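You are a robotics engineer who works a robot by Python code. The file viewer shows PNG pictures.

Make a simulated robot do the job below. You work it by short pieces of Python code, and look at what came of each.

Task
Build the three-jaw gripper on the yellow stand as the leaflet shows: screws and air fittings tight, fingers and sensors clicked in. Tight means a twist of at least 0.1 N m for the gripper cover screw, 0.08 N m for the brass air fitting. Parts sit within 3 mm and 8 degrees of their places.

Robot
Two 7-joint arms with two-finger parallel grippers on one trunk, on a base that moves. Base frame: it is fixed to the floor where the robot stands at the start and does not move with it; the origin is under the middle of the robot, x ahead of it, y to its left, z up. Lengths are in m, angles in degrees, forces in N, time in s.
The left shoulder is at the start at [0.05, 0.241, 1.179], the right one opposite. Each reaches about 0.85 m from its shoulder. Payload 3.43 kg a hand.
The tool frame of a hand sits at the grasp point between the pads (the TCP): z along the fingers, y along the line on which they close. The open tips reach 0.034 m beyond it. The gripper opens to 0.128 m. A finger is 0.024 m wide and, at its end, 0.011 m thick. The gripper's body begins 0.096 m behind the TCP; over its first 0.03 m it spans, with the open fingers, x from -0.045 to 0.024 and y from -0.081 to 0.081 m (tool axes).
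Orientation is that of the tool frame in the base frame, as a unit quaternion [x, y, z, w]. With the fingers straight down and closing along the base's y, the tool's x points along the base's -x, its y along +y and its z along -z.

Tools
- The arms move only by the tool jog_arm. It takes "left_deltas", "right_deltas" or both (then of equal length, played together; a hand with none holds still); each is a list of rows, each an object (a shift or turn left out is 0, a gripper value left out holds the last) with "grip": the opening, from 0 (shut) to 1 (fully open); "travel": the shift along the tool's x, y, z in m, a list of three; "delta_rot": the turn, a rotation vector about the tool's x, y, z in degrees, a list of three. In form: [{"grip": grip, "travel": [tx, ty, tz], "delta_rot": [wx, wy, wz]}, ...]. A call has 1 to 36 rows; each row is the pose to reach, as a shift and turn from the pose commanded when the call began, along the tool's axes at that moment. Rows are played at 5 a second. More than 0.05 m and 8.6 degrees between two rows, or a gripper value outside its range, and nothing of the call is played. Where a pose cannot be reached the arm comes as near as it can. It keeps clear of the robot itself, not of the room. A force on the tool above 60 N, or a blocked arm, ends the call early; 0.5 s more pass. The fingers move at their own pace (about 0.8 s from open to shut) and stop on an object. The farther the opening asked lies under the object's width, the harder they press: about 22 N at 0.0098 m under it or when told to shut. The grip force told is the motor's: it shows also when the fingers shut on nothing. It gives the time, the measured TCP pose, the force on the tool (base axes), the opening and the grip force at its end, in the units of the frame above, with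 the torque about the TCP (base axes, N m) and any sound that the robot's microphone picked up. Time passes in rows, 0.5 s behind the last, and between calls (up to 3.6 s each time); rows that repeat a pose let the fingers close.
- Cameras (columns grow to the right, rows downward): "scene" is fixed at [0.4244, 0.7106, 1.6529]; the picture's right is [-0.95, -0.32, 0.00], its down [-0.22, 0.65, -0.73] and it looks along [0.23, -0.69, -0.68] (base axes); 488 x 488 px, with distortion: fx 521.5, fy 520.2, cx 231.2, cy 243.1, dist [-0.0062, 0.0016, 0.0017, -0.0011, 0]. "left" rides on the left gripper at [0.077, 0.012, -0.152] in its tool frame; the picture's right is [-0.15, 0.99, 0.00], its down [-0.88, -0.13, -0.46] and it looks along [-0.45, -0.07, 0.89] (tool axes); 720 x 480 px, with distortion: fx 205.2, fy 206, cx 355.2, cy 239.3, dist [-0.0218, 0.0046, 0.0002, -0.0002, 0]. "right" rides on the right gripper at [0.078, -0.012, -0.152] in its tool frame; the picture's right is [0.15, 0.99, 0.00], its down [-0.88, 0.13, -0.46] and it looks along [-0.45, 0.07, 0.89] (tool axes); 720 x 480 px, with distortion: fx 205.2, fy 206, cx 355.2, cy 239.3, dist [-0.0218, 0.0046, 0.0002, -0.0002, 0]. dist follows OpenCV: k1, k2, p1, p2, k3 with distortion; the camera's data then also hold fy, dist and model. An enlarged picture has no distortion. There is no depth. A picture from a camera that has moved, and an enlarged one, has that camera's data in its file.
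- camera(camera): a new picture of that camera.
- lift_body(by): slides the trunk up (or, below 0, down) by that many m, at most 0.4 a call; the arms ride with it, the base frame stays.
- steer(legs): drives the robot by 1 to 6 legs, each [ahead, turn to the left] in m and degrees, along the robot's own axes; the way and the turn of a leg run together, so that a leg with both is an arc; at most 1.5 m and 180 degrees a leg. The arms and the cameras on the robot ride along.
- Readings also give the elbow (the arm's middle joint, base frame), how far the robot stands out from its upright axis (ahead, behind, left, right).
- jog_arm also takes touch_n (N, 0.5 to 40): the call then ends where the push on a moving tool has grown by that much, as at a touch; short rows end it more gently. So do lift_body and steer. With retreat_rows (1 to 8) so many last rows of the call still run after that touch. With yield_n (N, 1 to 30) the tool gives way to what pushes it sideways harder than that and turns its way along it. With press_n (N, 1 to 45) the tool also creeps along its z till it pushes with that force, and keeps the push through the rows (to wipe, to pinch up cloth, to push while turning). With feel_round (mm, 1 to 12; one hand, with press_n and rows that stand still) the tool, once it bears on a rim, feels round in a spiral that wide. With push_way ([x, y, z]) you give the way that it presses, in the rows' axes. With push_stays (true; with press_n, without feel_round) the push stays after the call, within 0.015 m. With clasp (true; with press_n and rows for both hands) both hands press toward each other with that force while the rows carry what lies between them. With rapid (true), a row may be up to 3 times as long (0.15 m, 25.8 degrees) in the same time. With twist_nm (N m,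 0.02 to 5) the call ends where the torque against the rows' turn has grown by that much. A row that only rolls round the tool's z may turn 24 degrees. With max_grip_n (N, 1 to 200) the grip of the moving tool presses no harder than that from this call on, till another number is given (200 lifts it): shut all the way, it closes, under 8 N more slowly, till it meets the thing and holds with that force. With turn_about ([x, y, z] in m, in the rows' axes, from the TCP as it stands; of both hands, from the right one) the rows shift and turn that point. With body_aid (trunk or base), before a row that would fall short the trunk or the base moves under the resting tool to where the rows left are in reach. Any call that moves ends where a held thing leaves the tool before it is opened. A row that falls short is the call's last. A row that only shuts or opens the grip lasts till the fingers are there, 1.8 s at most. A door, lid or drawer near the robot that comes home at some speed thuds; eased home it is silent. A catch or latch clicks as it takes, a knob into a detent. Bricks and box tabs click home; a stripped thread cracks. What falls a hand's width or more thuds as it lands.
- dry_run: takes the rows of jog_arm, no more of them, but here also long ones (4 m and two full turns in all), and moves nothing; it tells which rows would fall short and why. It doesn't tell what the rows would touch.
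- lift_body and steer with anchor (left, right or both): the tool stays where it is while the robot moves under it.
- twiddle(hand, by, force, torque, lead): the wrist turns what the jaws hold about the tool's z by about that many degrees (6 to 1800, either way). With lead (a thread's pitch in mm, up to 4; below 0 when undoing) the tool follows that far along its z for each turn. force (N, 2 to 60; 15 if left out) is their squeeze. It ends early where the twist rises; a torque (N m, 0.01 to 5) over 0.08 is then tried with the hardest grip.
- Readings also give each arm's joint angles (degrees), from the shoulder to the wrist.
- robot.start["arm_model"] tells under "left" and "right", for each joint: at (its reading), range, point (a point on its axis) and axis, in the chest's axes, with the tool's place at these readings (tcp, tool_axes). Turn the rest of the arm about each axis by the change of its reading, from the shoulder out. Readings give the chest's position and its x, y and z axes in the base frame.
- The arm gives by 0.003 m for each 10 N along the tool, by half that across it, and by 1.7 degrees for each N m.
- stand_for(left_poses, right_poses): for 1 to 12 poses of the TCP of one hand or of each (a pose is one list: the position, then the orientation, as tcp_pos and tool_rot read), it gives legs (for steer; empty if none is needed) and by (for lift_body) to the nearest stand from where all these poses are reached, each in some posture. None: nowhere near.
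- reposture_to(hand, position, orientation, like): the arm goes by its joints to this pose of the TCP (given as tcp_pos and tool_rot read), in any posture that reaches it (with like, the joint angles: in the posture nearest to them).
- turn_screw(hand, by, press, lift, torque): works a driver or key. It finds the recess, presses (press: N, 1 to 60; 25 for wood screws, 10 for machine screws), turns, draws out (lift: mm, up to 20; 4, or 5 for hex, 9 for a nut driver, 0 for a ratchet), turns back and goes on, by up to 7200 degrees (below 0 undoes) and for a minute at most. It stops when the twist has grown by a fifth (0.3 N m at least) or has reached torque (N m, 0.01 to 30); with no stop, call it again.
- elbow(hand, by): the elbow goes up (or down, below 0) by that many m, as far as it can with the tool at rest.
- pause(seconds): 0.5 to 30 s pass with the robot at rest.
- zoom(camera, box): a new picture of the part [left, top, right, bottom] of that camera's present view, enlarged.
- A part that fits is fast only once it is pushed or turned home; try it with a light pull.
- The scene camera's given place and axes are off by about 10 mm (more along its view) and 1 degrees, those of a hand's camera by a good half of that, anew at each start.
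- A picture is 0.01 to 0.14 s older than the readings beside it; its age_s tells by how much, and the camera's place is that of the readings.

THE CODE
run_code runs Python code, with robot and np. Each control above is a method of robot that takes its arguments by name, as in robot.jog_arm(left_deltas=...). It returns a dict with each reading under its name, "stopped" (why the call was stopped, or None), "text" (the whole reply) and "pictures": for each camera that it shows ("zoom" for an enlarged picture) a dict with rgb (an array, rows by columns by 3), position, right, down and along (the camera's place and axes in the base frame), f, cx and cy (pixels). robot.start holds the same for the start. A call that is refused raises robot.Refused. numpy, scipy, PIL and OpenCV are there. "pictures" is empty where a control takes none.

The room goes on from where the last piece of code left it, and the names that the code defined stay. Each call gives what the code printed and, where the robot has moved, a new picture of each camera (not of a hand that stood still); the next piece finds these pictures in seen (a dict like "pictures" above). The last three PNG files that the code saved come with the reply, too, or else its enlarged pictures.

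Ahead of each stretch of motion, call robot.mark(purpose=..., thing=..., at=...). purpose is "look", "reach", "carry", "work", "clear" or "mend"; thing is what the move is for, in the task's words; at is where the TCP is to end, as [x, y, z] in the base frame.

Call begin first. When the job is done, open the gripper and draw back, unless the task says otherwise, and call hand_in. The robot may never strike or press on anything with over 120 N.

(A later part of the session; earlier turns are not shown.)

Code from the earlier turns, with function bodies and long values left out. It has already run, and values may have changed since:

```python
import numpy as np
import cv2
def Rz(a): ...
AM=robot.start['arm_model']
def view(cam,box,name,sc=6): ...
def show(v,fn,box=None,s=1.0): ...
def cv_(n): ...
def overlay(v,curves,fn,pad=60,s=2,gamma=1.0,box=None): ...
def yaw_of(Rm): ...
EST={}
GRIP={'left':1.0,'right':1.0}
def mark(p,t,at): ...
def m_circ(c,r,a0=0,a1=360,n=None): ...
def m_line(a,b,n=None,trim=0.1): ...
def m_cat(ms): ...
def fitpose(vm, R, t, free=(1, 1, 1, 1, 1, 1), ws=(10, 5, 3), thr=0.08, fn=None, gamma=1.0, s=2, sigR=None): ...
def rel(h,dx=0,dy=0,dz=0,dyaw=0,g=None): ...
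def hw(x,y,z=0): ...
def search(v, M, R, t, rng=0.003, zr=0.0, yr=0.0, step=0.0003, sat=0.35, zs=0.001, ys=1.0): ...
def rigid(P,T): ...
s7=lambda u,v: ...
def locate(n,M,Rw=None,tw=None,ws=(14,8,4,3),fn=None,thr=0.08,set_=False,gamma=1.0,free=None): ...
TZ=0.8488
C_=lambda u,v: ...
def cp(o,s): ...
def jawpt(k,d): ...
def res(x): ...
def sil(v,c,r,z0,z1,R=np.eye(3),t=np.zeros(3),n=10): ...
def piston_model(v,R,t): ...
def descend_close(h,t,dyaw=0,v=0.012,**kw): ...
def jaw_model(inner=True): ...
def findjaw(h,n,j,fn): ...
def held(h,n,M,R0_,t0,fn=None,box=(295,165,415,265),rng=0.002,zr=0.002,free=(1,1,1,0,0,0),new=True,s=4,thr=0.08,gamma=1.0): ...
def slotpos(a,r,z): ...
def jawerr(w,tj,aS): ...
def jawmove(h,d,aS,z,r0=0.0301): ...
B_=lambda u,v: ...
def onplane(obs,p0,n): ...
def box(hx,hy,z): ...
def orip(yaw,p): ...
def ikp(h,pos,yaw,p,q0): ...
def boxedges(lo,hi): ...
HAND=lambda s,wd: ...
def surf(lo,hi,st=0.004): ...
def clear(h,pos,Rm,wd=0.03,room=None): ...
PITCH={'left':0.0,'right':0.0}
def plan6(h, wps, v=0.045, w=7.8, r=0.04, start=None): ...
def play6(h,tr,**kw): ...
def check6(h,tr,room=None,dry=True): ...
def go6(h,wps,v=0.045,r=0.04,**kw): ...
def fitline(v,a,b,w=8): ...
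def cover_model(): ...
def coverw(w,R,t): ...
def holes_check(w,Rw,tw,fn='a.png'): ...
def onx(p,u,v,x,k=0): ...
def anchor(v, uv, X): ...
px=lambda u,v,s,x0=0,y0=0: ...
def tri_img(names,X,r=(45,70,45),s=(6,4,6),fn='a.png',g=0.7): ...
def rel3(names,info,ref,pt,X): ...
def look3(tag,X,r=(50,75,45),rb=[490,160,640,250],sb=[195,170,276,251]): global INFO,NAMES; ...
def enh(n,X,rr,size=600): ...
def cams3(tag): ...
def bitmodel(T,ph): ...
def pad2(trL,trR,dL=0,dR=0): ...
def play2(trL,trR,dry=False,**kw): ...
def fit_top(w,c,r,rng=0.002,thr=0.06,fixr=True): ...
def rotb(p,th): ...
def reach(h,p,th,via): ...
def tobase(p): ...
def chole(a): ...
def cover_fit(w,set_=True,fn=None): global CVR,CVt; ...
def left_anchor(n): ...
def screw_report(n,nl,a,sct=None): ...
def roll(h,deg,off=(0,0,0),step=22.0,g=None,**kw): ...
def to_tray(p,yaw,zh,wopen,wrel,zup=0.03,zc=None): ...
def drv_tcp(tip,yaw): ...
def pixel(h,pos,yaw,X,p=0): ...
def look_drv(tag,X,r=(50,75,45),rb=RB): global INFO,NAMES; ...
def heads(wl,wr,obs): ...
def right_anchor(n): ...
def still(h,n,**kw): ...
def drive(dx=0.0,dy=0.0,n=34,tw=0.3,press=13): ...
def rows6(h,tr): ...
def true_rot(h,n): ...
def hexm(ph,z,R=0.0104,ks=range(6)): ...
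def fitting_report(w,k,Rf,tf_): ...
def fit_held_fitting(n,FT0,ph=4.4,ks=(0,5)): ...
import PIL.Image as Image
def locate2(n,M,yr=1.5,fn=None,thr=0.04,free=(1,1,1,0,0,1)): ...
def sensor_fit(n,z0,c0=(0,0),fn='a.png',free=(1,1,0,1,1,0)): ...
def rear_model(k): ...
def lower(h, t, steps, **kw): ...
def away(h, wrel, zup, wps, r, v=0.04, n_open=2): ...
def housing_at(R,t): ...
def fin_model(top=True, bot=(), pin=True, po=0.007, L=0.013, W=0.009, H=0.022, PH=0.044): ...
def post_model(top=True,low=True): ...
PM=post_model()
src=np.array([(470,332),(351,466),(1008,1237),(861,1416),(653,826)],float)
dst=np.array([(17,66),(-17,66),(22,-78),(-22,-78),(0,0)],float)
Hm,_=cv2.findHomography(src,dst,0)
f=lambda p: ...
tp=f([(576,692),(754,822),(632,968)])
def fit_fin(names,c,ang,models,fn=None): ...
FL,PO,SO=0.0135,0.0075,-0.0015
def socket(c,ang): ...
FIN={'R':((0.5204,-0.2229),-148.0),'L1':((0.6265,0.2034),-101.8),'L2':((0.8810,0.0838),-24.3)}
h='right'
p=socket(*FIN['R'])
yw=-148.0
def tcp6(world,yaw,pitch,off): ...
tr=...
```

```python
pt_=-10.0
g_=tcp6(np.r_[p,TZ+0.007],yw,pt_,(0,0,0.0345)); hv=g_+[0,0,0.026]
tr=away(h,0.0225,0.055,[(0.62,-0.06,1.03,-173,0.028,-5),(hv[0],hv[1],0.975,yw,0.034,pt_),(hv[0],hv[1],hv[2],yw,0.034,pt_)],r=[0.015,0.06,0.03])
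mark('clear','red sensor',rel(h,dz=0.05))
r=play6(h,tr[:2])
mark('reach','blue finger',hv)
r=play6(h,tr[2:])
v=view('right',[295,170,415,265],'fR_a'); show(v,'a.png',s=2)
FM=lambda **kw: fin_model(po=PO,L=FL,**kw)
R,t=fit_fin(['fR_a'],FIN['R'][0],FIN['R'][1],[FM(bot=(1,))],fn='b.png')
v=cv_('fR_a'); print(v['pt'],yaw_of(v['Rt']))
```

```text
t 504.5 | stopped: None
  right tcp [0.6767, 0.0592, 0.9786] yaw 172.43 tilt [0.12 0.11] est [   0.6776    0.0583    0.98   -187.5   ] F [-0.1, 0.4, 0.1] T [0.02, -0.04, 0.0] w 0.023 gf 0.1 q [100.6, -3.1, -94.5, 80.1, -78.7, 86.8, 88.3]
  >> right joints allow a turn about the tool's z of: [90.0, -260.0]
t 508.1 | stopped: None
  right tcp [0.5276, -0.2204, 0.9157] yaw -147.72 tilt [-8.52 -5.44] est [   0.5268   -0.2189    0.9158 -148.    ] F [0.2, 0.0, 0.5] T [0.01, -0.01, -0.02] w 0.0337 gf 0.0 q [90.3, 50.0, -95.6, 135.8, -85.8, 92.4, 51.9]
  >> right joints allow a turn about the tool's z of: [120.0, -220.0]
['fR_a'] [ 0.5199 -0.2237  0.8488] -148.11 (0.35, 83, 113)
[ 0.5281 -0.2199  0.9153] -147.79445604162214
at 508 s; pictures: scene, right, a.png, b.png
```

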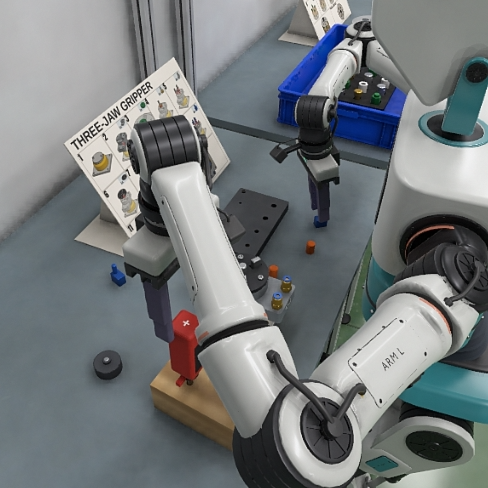

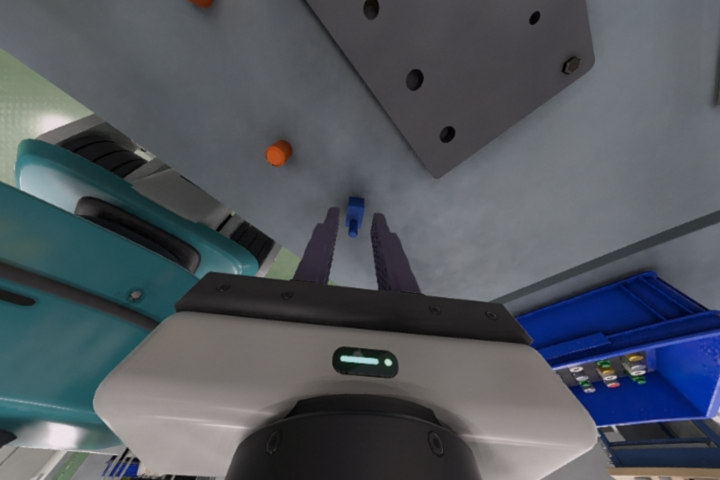

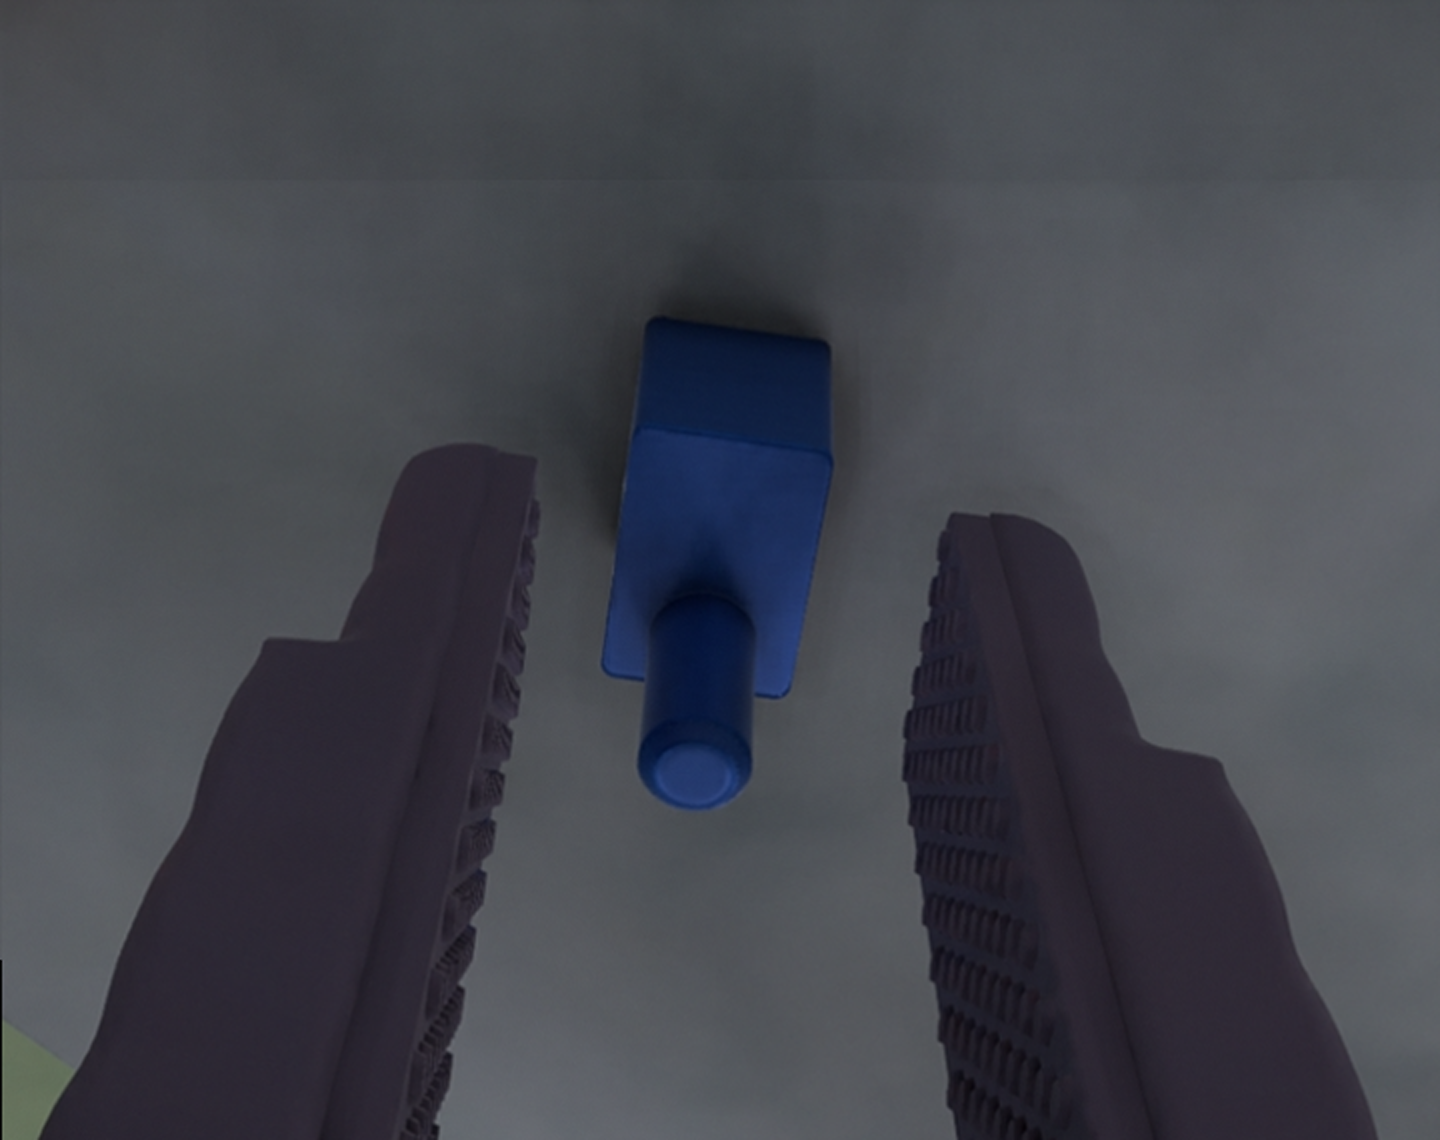

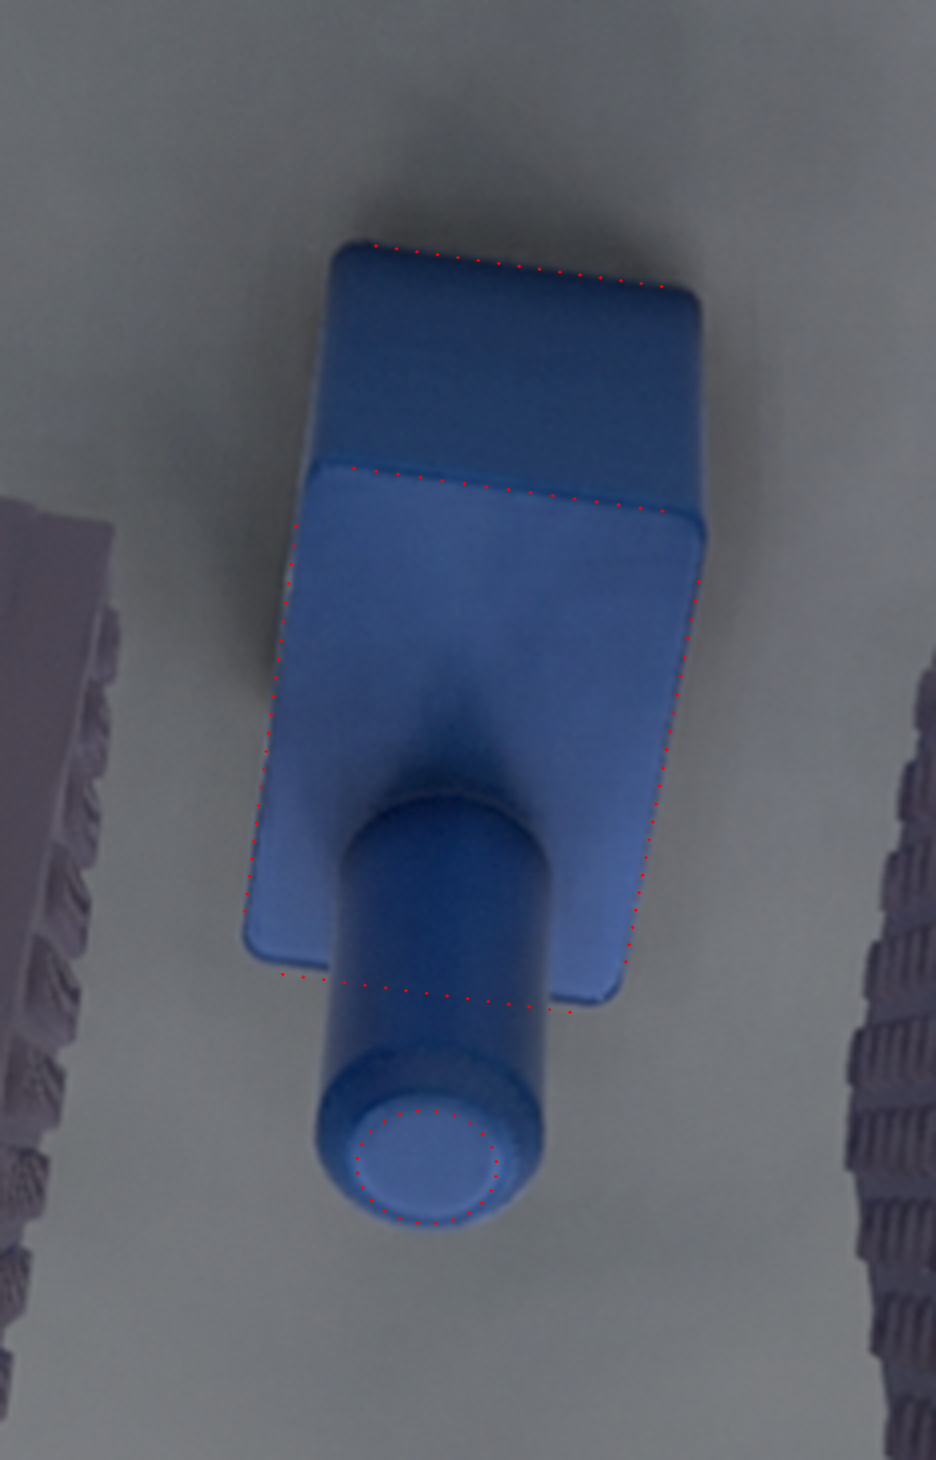

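```python
def descend6(h,d,dyaw=0,v=0.012,close=True,**kw):
    e=EST[h]; d=np.array(d)
    wps=[(e[0]+d[0],e[1]+d[1],e[2]+max(d[2]*0.4,-0.012),e[3]+dyaw,GRIP[h],PITCH[h]),(e[0]+d[0],e[1]+d[1],e[2]+d[2],e[3]+dyaw,GRIP[h],PITCH[h])]
    tr=plan6(h,wps,v=v,r=0.005)
    if close: l=tr[-1].copy(); l[4]=0; tr=np.vstack([tr,l])
    return play6(h,tr,**kw)
g_=tcp6(np.r_[socket(t,-148.1),TZ+0.007],-148.1,pt_,(0,0,0.0345)); d=g_-v['pt']; print(d)
mark('reach','blue finger',EST[h][:3]+d)
r=descend6(h,d,dyaw=-0.25)
v=view('right',[295,170,415,265],'fR_b'); show(v,'a.png',s=2)
w=cv_('fR_b'); print(w['pt'])
R2,t2=fit_fin(['fR_b'],t[:2],-148.1,[FM(bot=(1,),top=(1,3))],fn='b.png')
```

```text
[-0.0019  0.0001 -0.0255]
t 509.8 | stopped: None
  right tcp [0.5244, -0.2191, 0.8913] yaw -148.30 tilt [-8.59 -5.29] est [   0.5249   -0.2188    0.8902 -148.25  ] F [0.3, 0.1, 1.2] T [0.03, 0.01, 0.03] w 0.0174 gf 21.7 q [87.0, 49.6, -97.9, 135.6, -90.6, 90.4, 52.9]
  >> right joints allow a turn about the tool's z of: [120.0, -220.0]
[ 0.5251 -0.218   0.8919]
['fR_b'] [ 0.5181 -0.2225  0.8488] -147.92 (0.88, 44, 69)
at 510 s; pictures: scene, right, a.png, b.png
```

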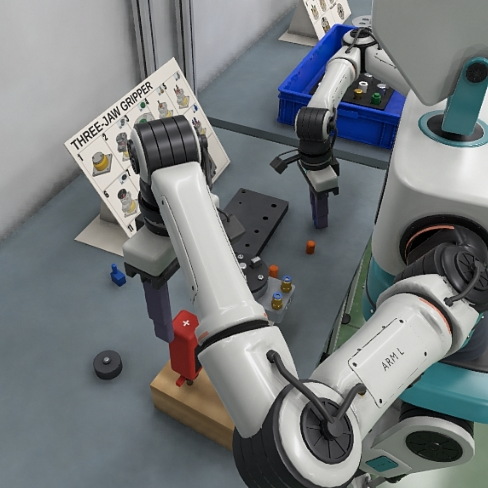

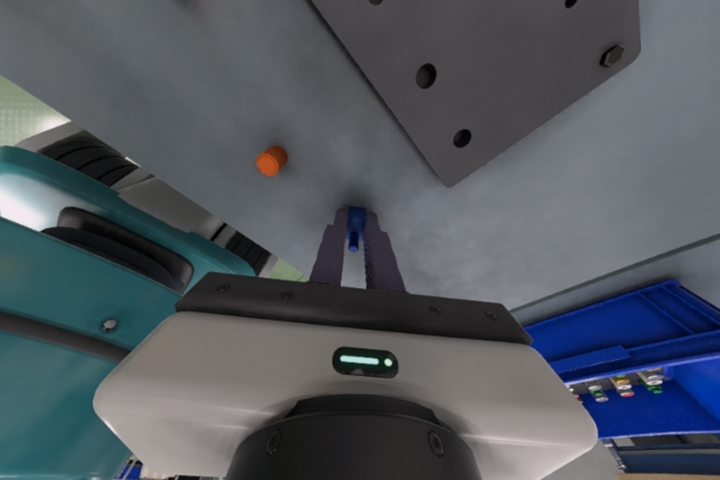

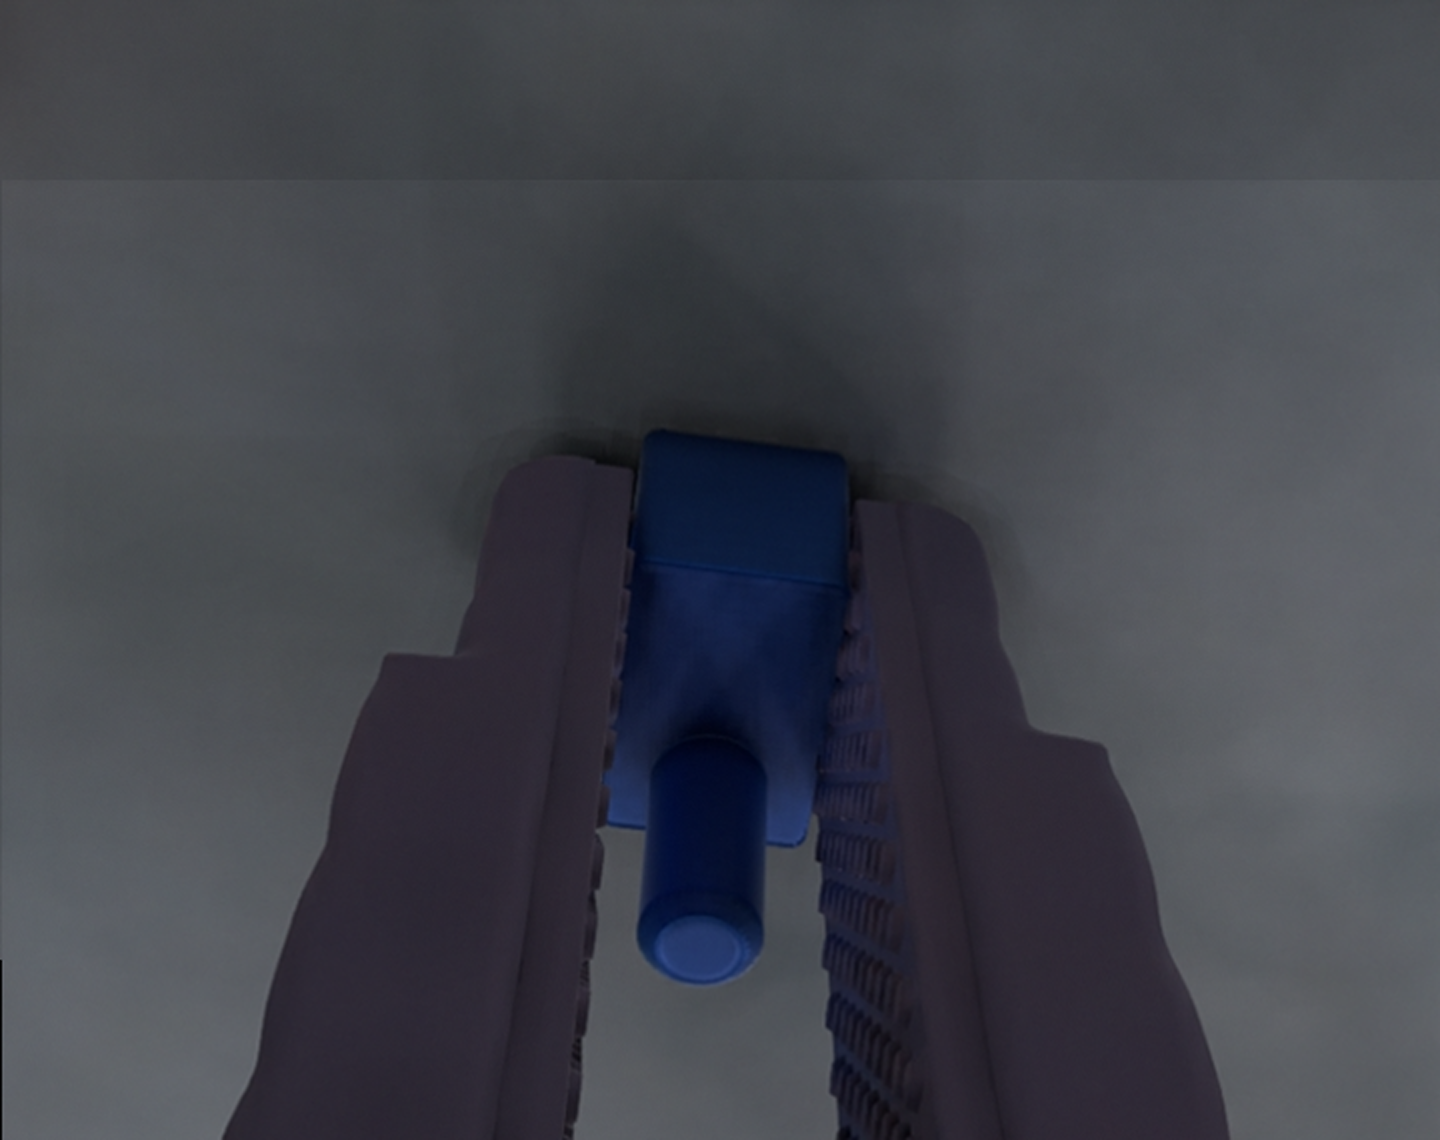

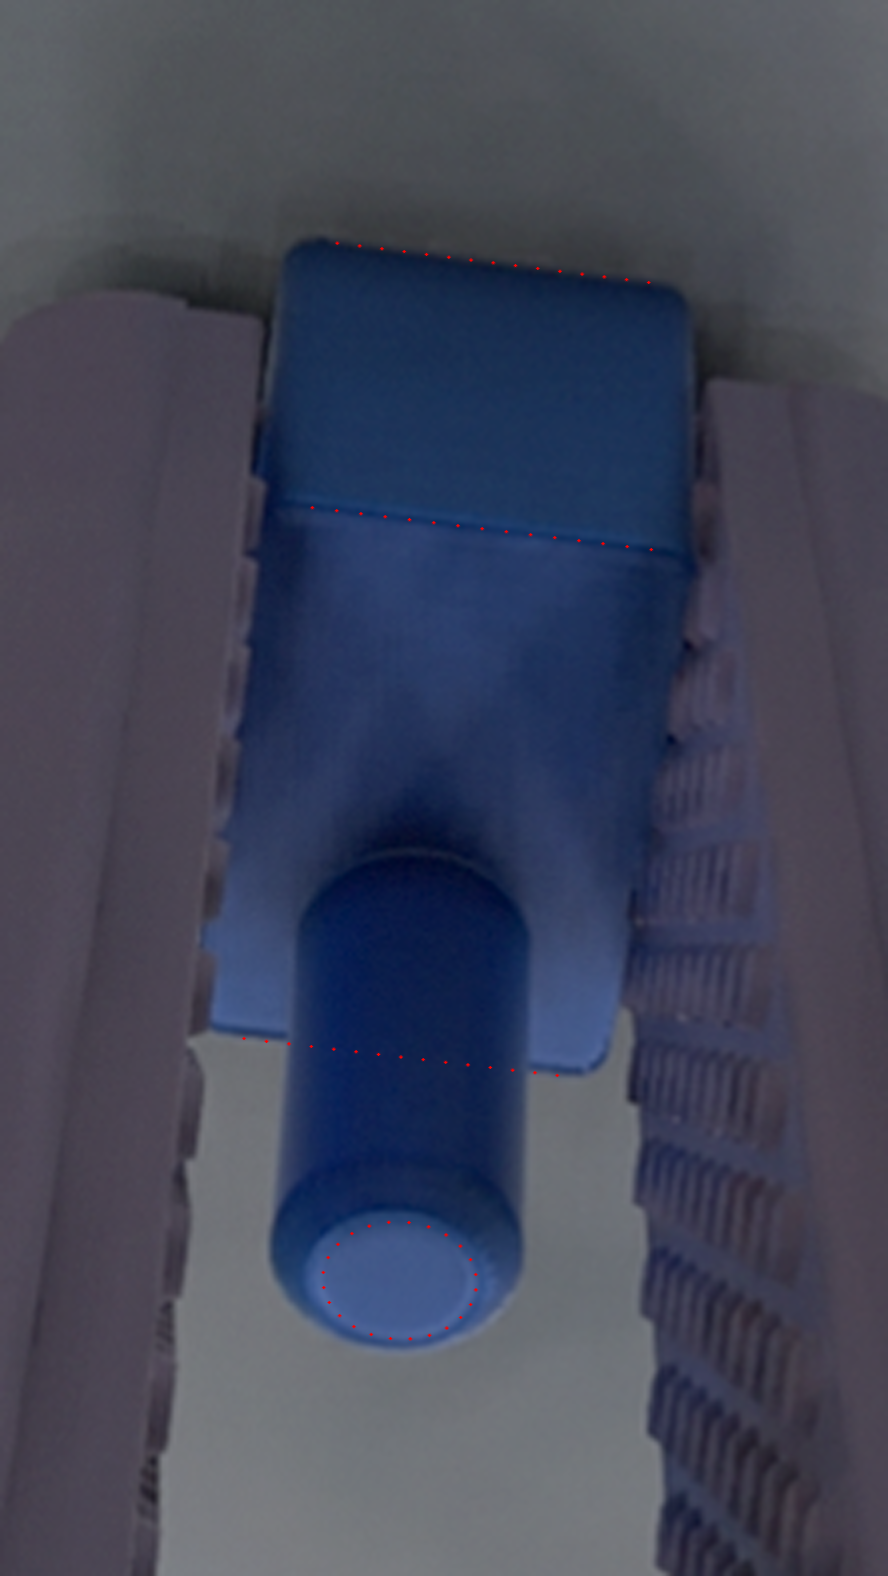

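```python
def fin_model(top=True,bot=(),pin=True,po=0.0075,L=0.0135,W=0.009,H=0.022,PH=0.044):
    C=[(L,W),(-L,W),(-L,-W),(L,-W)]; ms=[]
    for k in range(4):
        a,b=C[k],C[(k+1)%4]
        if top is True or (top and k in top): ms.append(m_line(a+(H,),b+(H,),trim=0.12))
        if k in bot: ms.append(m_line(a+(0,),b+(0,),trim=0.12))
    if pin: ms.append(m_circ((po,0,PH),0.0035,n=24))
    return m_cat(ms)
w=cv_('fR_b')
R2,t2,q=fitpose([(w,fin_model(bot=(1,),top=(1,3)))],R2,t2,free=(1,1,1,0,0,1),ws=(4,3),thr=0.03); print(t2,q)
inR=w['Rt'].T@R2; inT=w['Rt'].T@(t2-w['pt']); print('in hand',inT, 'socket',inT+inR@[SO,0,0])
HPy=172.15; HPR=Rz(HPy).as_matrix(); HPt=np.array([0.6151,0.0843,0.9585])
PLOC={60:(0.0299,0.00015),180:(0.0305,0.0001),300:(0.030,-0.0004)}
def post_at(a,R=None,t=None):
    R=HPR if R is None else R; t=HPt if t is None else t
    return t+R@Rz(a).as_matrix()@np.r_[PLOC[a],0.024]
po=post_at(180); yw2=HPy-360
e_=tcp6(po+[0,0,0.005],yw2,pt_,inT+inR@[SO,0,0]); print(po,e_)
EST[h][:3]=(EST[h][:3]+w['pt'])/2
e=EST[h]
wps=[(e[0],e[1],e[2]+0.09,e[3],0,pt_),(0.60,-0.05,1.05,-172,0,pt_),(e_[0],e_[1],1.058,yw2,0,pt_),(e_[0],e_[1],e_[2],yw2,0,pt_)]
tr=plan6(h,wps,r=[0.04,0.06,0.025],v=0.04); tr=np.vstack([np.r_[e[0],e[1],e[2]+0.004,e[3],0,pt_],tr])
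check6(h,tr); print(tr[:,:3].round(3).tolist())
```

```text
[ 0.5181 -0.2223  0.849 ] (0.48, 57, 69)
in hand [-0.0004 -0.      0.0437] socket [ 0.001  -0.0001  0.0435]
[0.6453 0.0802 0.9825] [0.6518 0.0793 1.0305]
17 rows, clearance {'red': 138, 'bar': 179, 'green': 190, 'block': 174}
every row is in reach
[[0.525, -0.218, 0.895], [0.525, -0.218, 0.904], [0.525, -0.218, 0.931], [0.527, -0.213, 0.968], [0.538, -0.189, 0.993], [0.552, -0.157, 1.006], [0.567, -0.124, 1.02], [0.581, -0.092, 1.033], [0.596, -0.059, 1.043], [0.61, -0.025, 1.05], [0.624, 0.01, 1.054], [0.638, 0.045, 1.056], [0.648, 0.069, 1.056], [0.652, 0.079, 1.044], [0.652, 0.079, 1.035], [0.652, 0.079, 1.032], [0.652, 0.079, 1.03]]
at 510 s; pictures: scene
```

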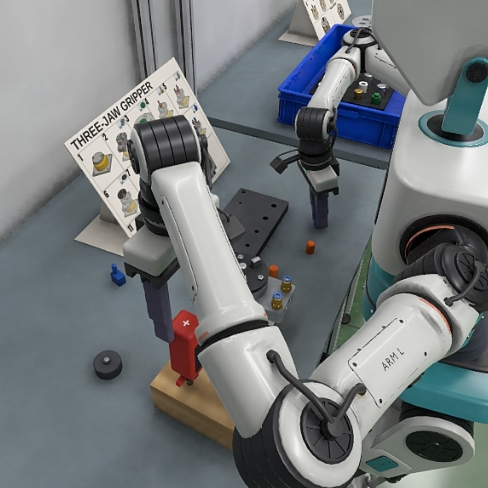

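```python
mark('carry','blue finger',e_)
r=play6(h,tr)
v=view('right',[285,150,425,290],'fR_c'); show(v,'a.png',s=2)
v=view('left',[170,170,300,300],'fR_cl'); show(v,'b.png',s=2)
v=view('scene',[200,220,310,320],'fR_cs'); show(v,'c.png',s=2)
```

```text
t 513.5 | stopped: None
  right tcp [0.6533, 0.0794, 1.0311] yaw 172.50 tilt [-9.66  1.09] est [   0.6518    0.0793    1.0305 -187.85  ] F [0.8, -0.6, -1.2] T [-0.01, 0.01, 0.01] w 0.0174 gf 22.4 q [104.0, -7.3, -89.8, 70.3, -66.6, 94.2, 84.5]
  >> right joints allow a turn about the tool's z of: [100.0, -260.0]
at 514 s; pictures: scene, right, a.png, b.png, c.png
```

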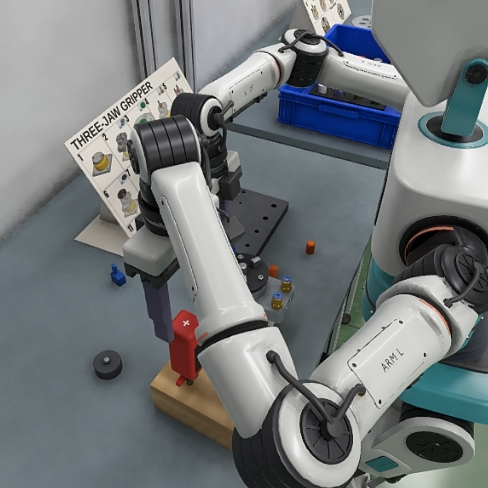

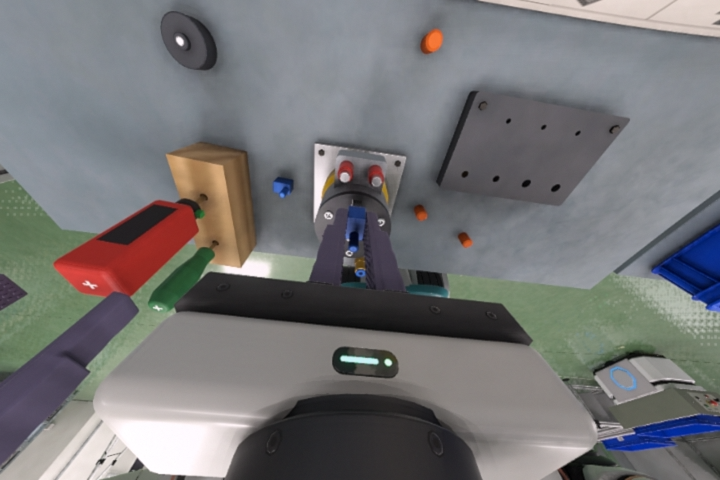

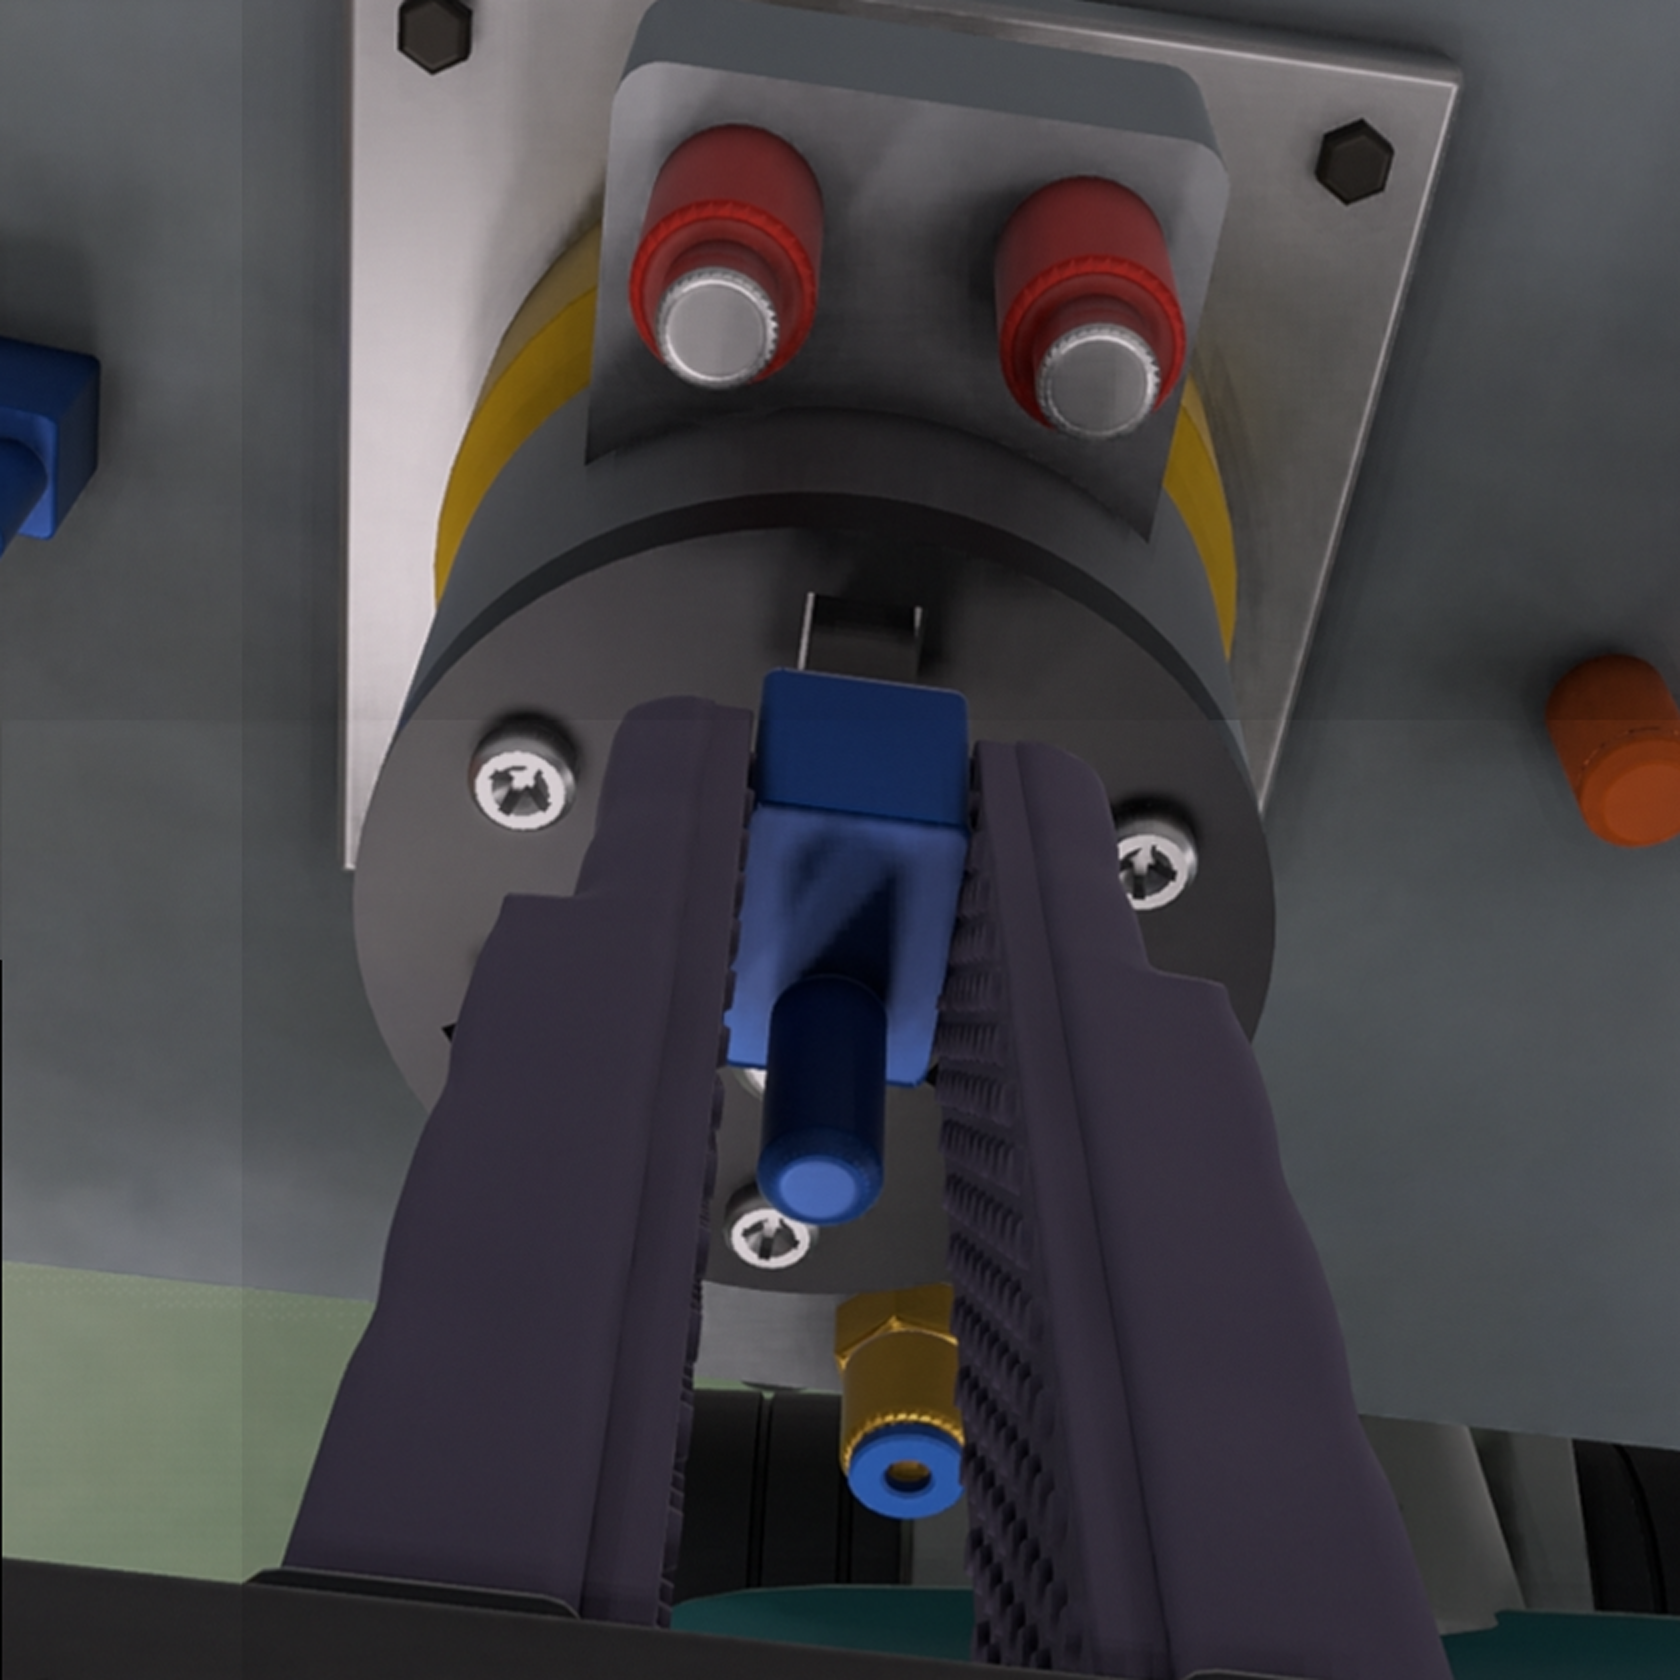

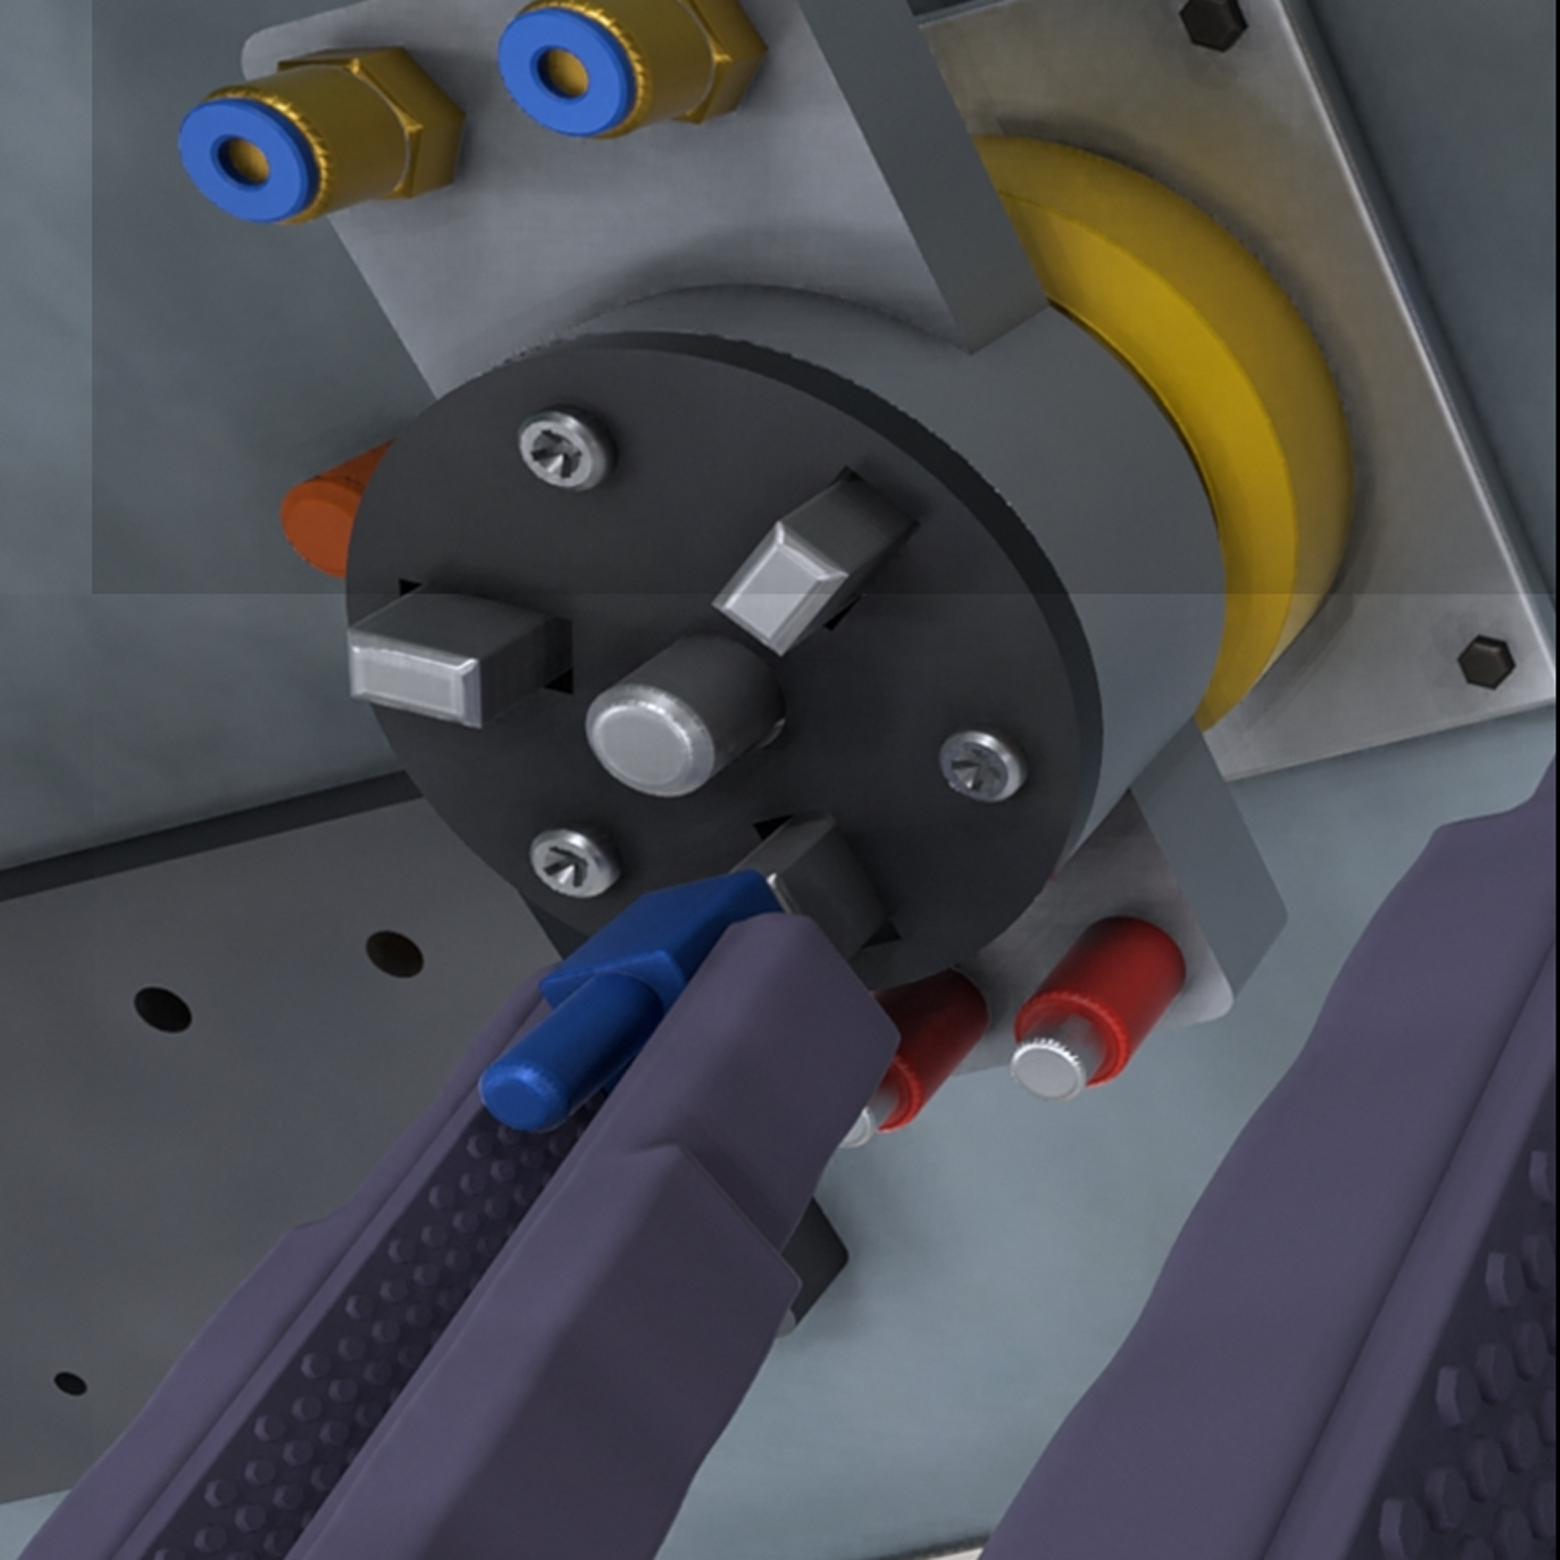

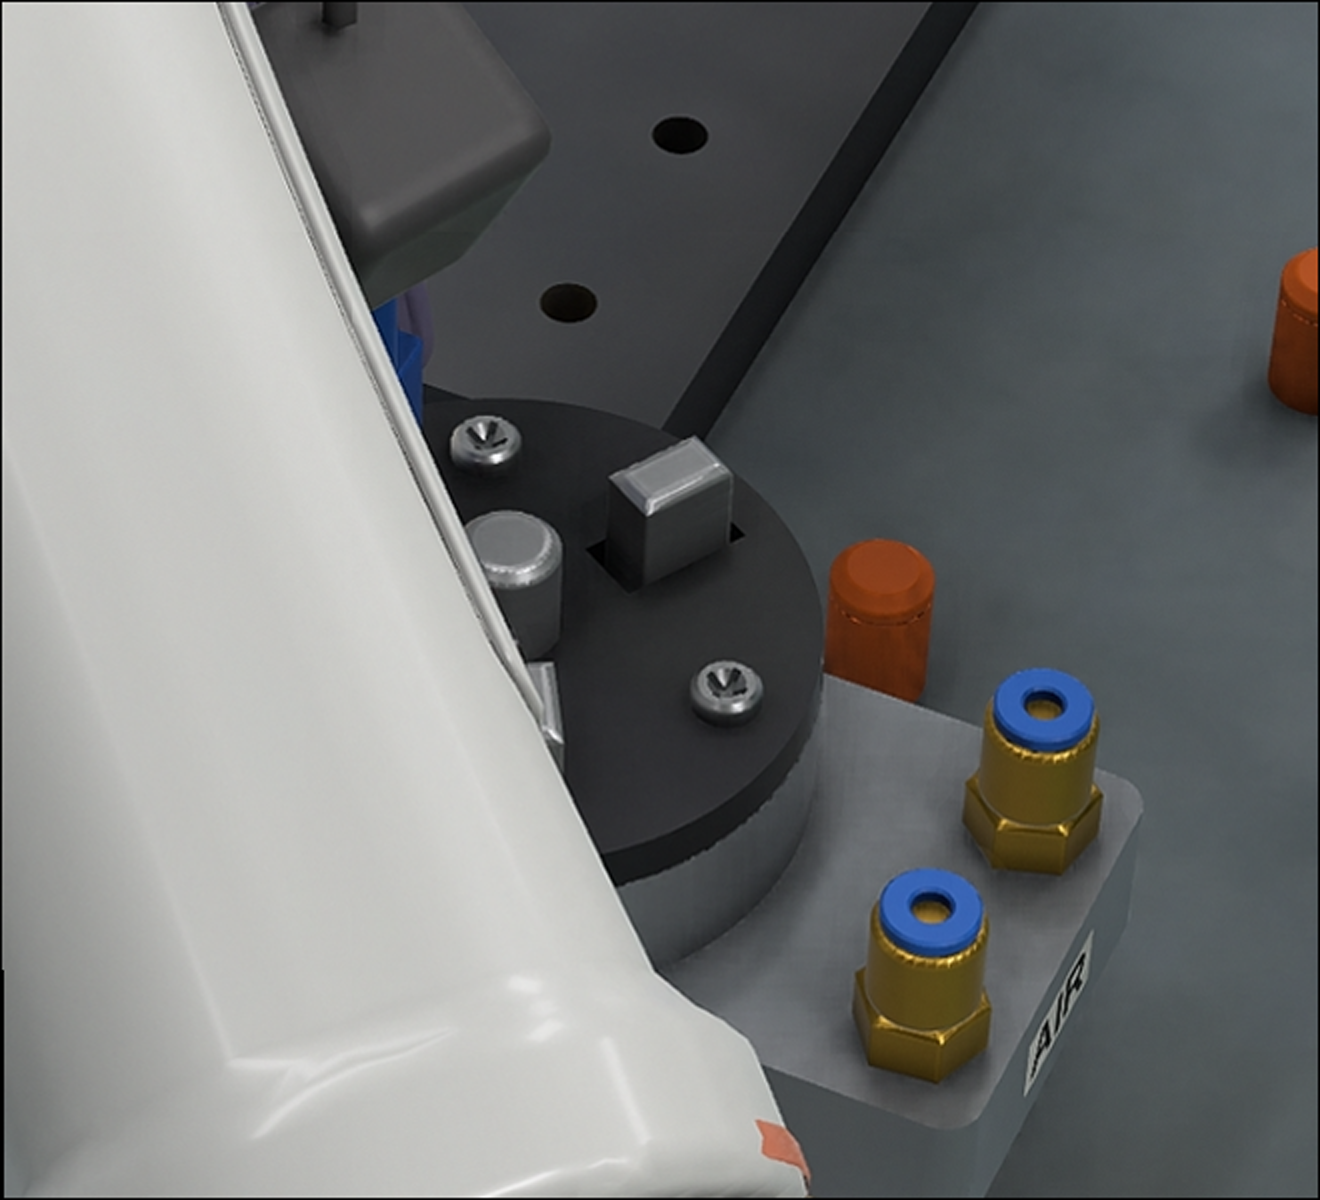

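```python
RIMF=m_circ((-0.0006,0,0.008),0.048,n=120)
SENT=m_cat([m_circ((-0.066,s*0.017,-0.022+0.031),0.0055,n=24) for s in (1,-1)])
FITT=m_cat([m_circ((0.078,s*0.022,-0.022+0.0275),0.0076,n=24) for s in (1,-1)])
REDGE=m_cat([m_line((-0.079,-0.024,-0.022),(-0.079,0.024,-0.022)),m_line((-0.074,-0.030,-0.022),(-0.042,-0.030,-0.022)),m_line((-0.074,0.030,-0.022),(-0.042,0.030,-0.022))])
AEDGE=m_cat([m_line((0.092,-0.032,-0.022),(0.092,0.032,-0.022)),m_line((0.086,-0.038,-0.022),(0.036,-0.038,-0.022)),m_line((0.086,0.038,-0.022),(0.036,0.038,-0.022))])
HM5=m_cat([RIMF,SENT,FITT,REDGE,AEDGE])
def inh(n,M=None,fn=None,free=(1,1,1,0,0,1),yr=1.0):
    v,R,t=locate2(n,HM5 if M is None else M,fn=fn,free=free,yr=yr)
    D=HPR@R.T; w=dict(v); w.update(position=HPt+D@(v['position']-t),right=D@v['right'],down=D@v['down'],along=D@v['along'])
    if 'pt' in v: w.update(pt=HPt+D@(v['pt']-t),Rt=D@v['Rt'])
    return w
wr=inh('fR_c',fn='a.png'); wl=inh('fR_cl',fn='b.png')
Rg=wr['Rt']@inR; tg=wr['pt']+wr['Rt']@inT
def fin_report(R,t,a):
    Rp=HPR@Rz(a).as_matrix(); s=t+R@[SO,0,0]; d=s-post_at(a)
    print('socket - post (world mm)',(d*1000).round(2),'radial/tangential',(Rp.T@d*1000).round(2)[:2],'yaw err %.2f'%np.degrees(np.arctan2(*(-Rp.T@R)[1::-1,0])),'lean',np.degrees(R[:2,2]).round(2)); return d
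fin_report(Rg,tg,180)
Mr=fin_model(bot=(1,),top=(1,3)); Ml=m_cat([fin_model(bot=(3,),top=(3,)),m_line((0.0135,0.009,0.002),(0.0135,0.009,0.02))])
R3,t3,q=fitpose([(wr,Mr),(wl,fin_model(bot=(3,),top=(3,)))],Rg,tg,free=(1,1,1,0,0,0),ws=(6,4,3),thr=0.04); print(q)
d=fin_report(R3,t3,180)
R4,t4,q=fitpose([(wr,Mr),(wl,fin_model(bot=(3,),top=(3,)))],R3,t3,ws=(4,3),thr=0.04); print(q)
fin_report(R4,t4,180)
o1=overlay(wr,[Mr[0]@R4.T+t4,PM[0]@(HPR).T+post_at(180)],None,s=3,gamma=0.7); o2=overlay(wl,[fin_model(bot=(0,2,3))[0]@R4.T+t4,PM[0]@(HPR).T+post_at(180)],None,s=3,gamma=0.7)
def side(ims,fn):
    H_=max(i.shape[0] for i in ims); Image.fromarray(np.hstack([np.pad(i,((0,H_-i.shape[0]),(0,4),(0,0))) for i in ims])).save(fn)
side([o1,o2],'c.png')
```

```text
fR_c housing at [-0.14  0.6   0.45] yaw 172.30 (0.4, 251, 443)
fR_cl housing at [ 0.28 -0.59  0.06] yaw 172.32 (0.29, 269, 443)
socket - post (world mm) [ 1.77 -0.29  5.1 ] radial/tangential [ 1.79 -0.05] yaw err 0.68 lean [-0.35  0.08]
(0.38, 77, 123)
socket - post (world mm) [2.38 0.16 6.47] radial/tangential [2.33 0.48] yaw err 0.68 lean [-0.35  0.08]
(0.37, 81, 123)
socket - post (world mm) [2.41 0.44 6.48] radial/tangential [2.33 0.76] yaw err -0.16 lean [-0.42 -0.43]
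at 514 s; pictures: a.png, b.png, c.png
```

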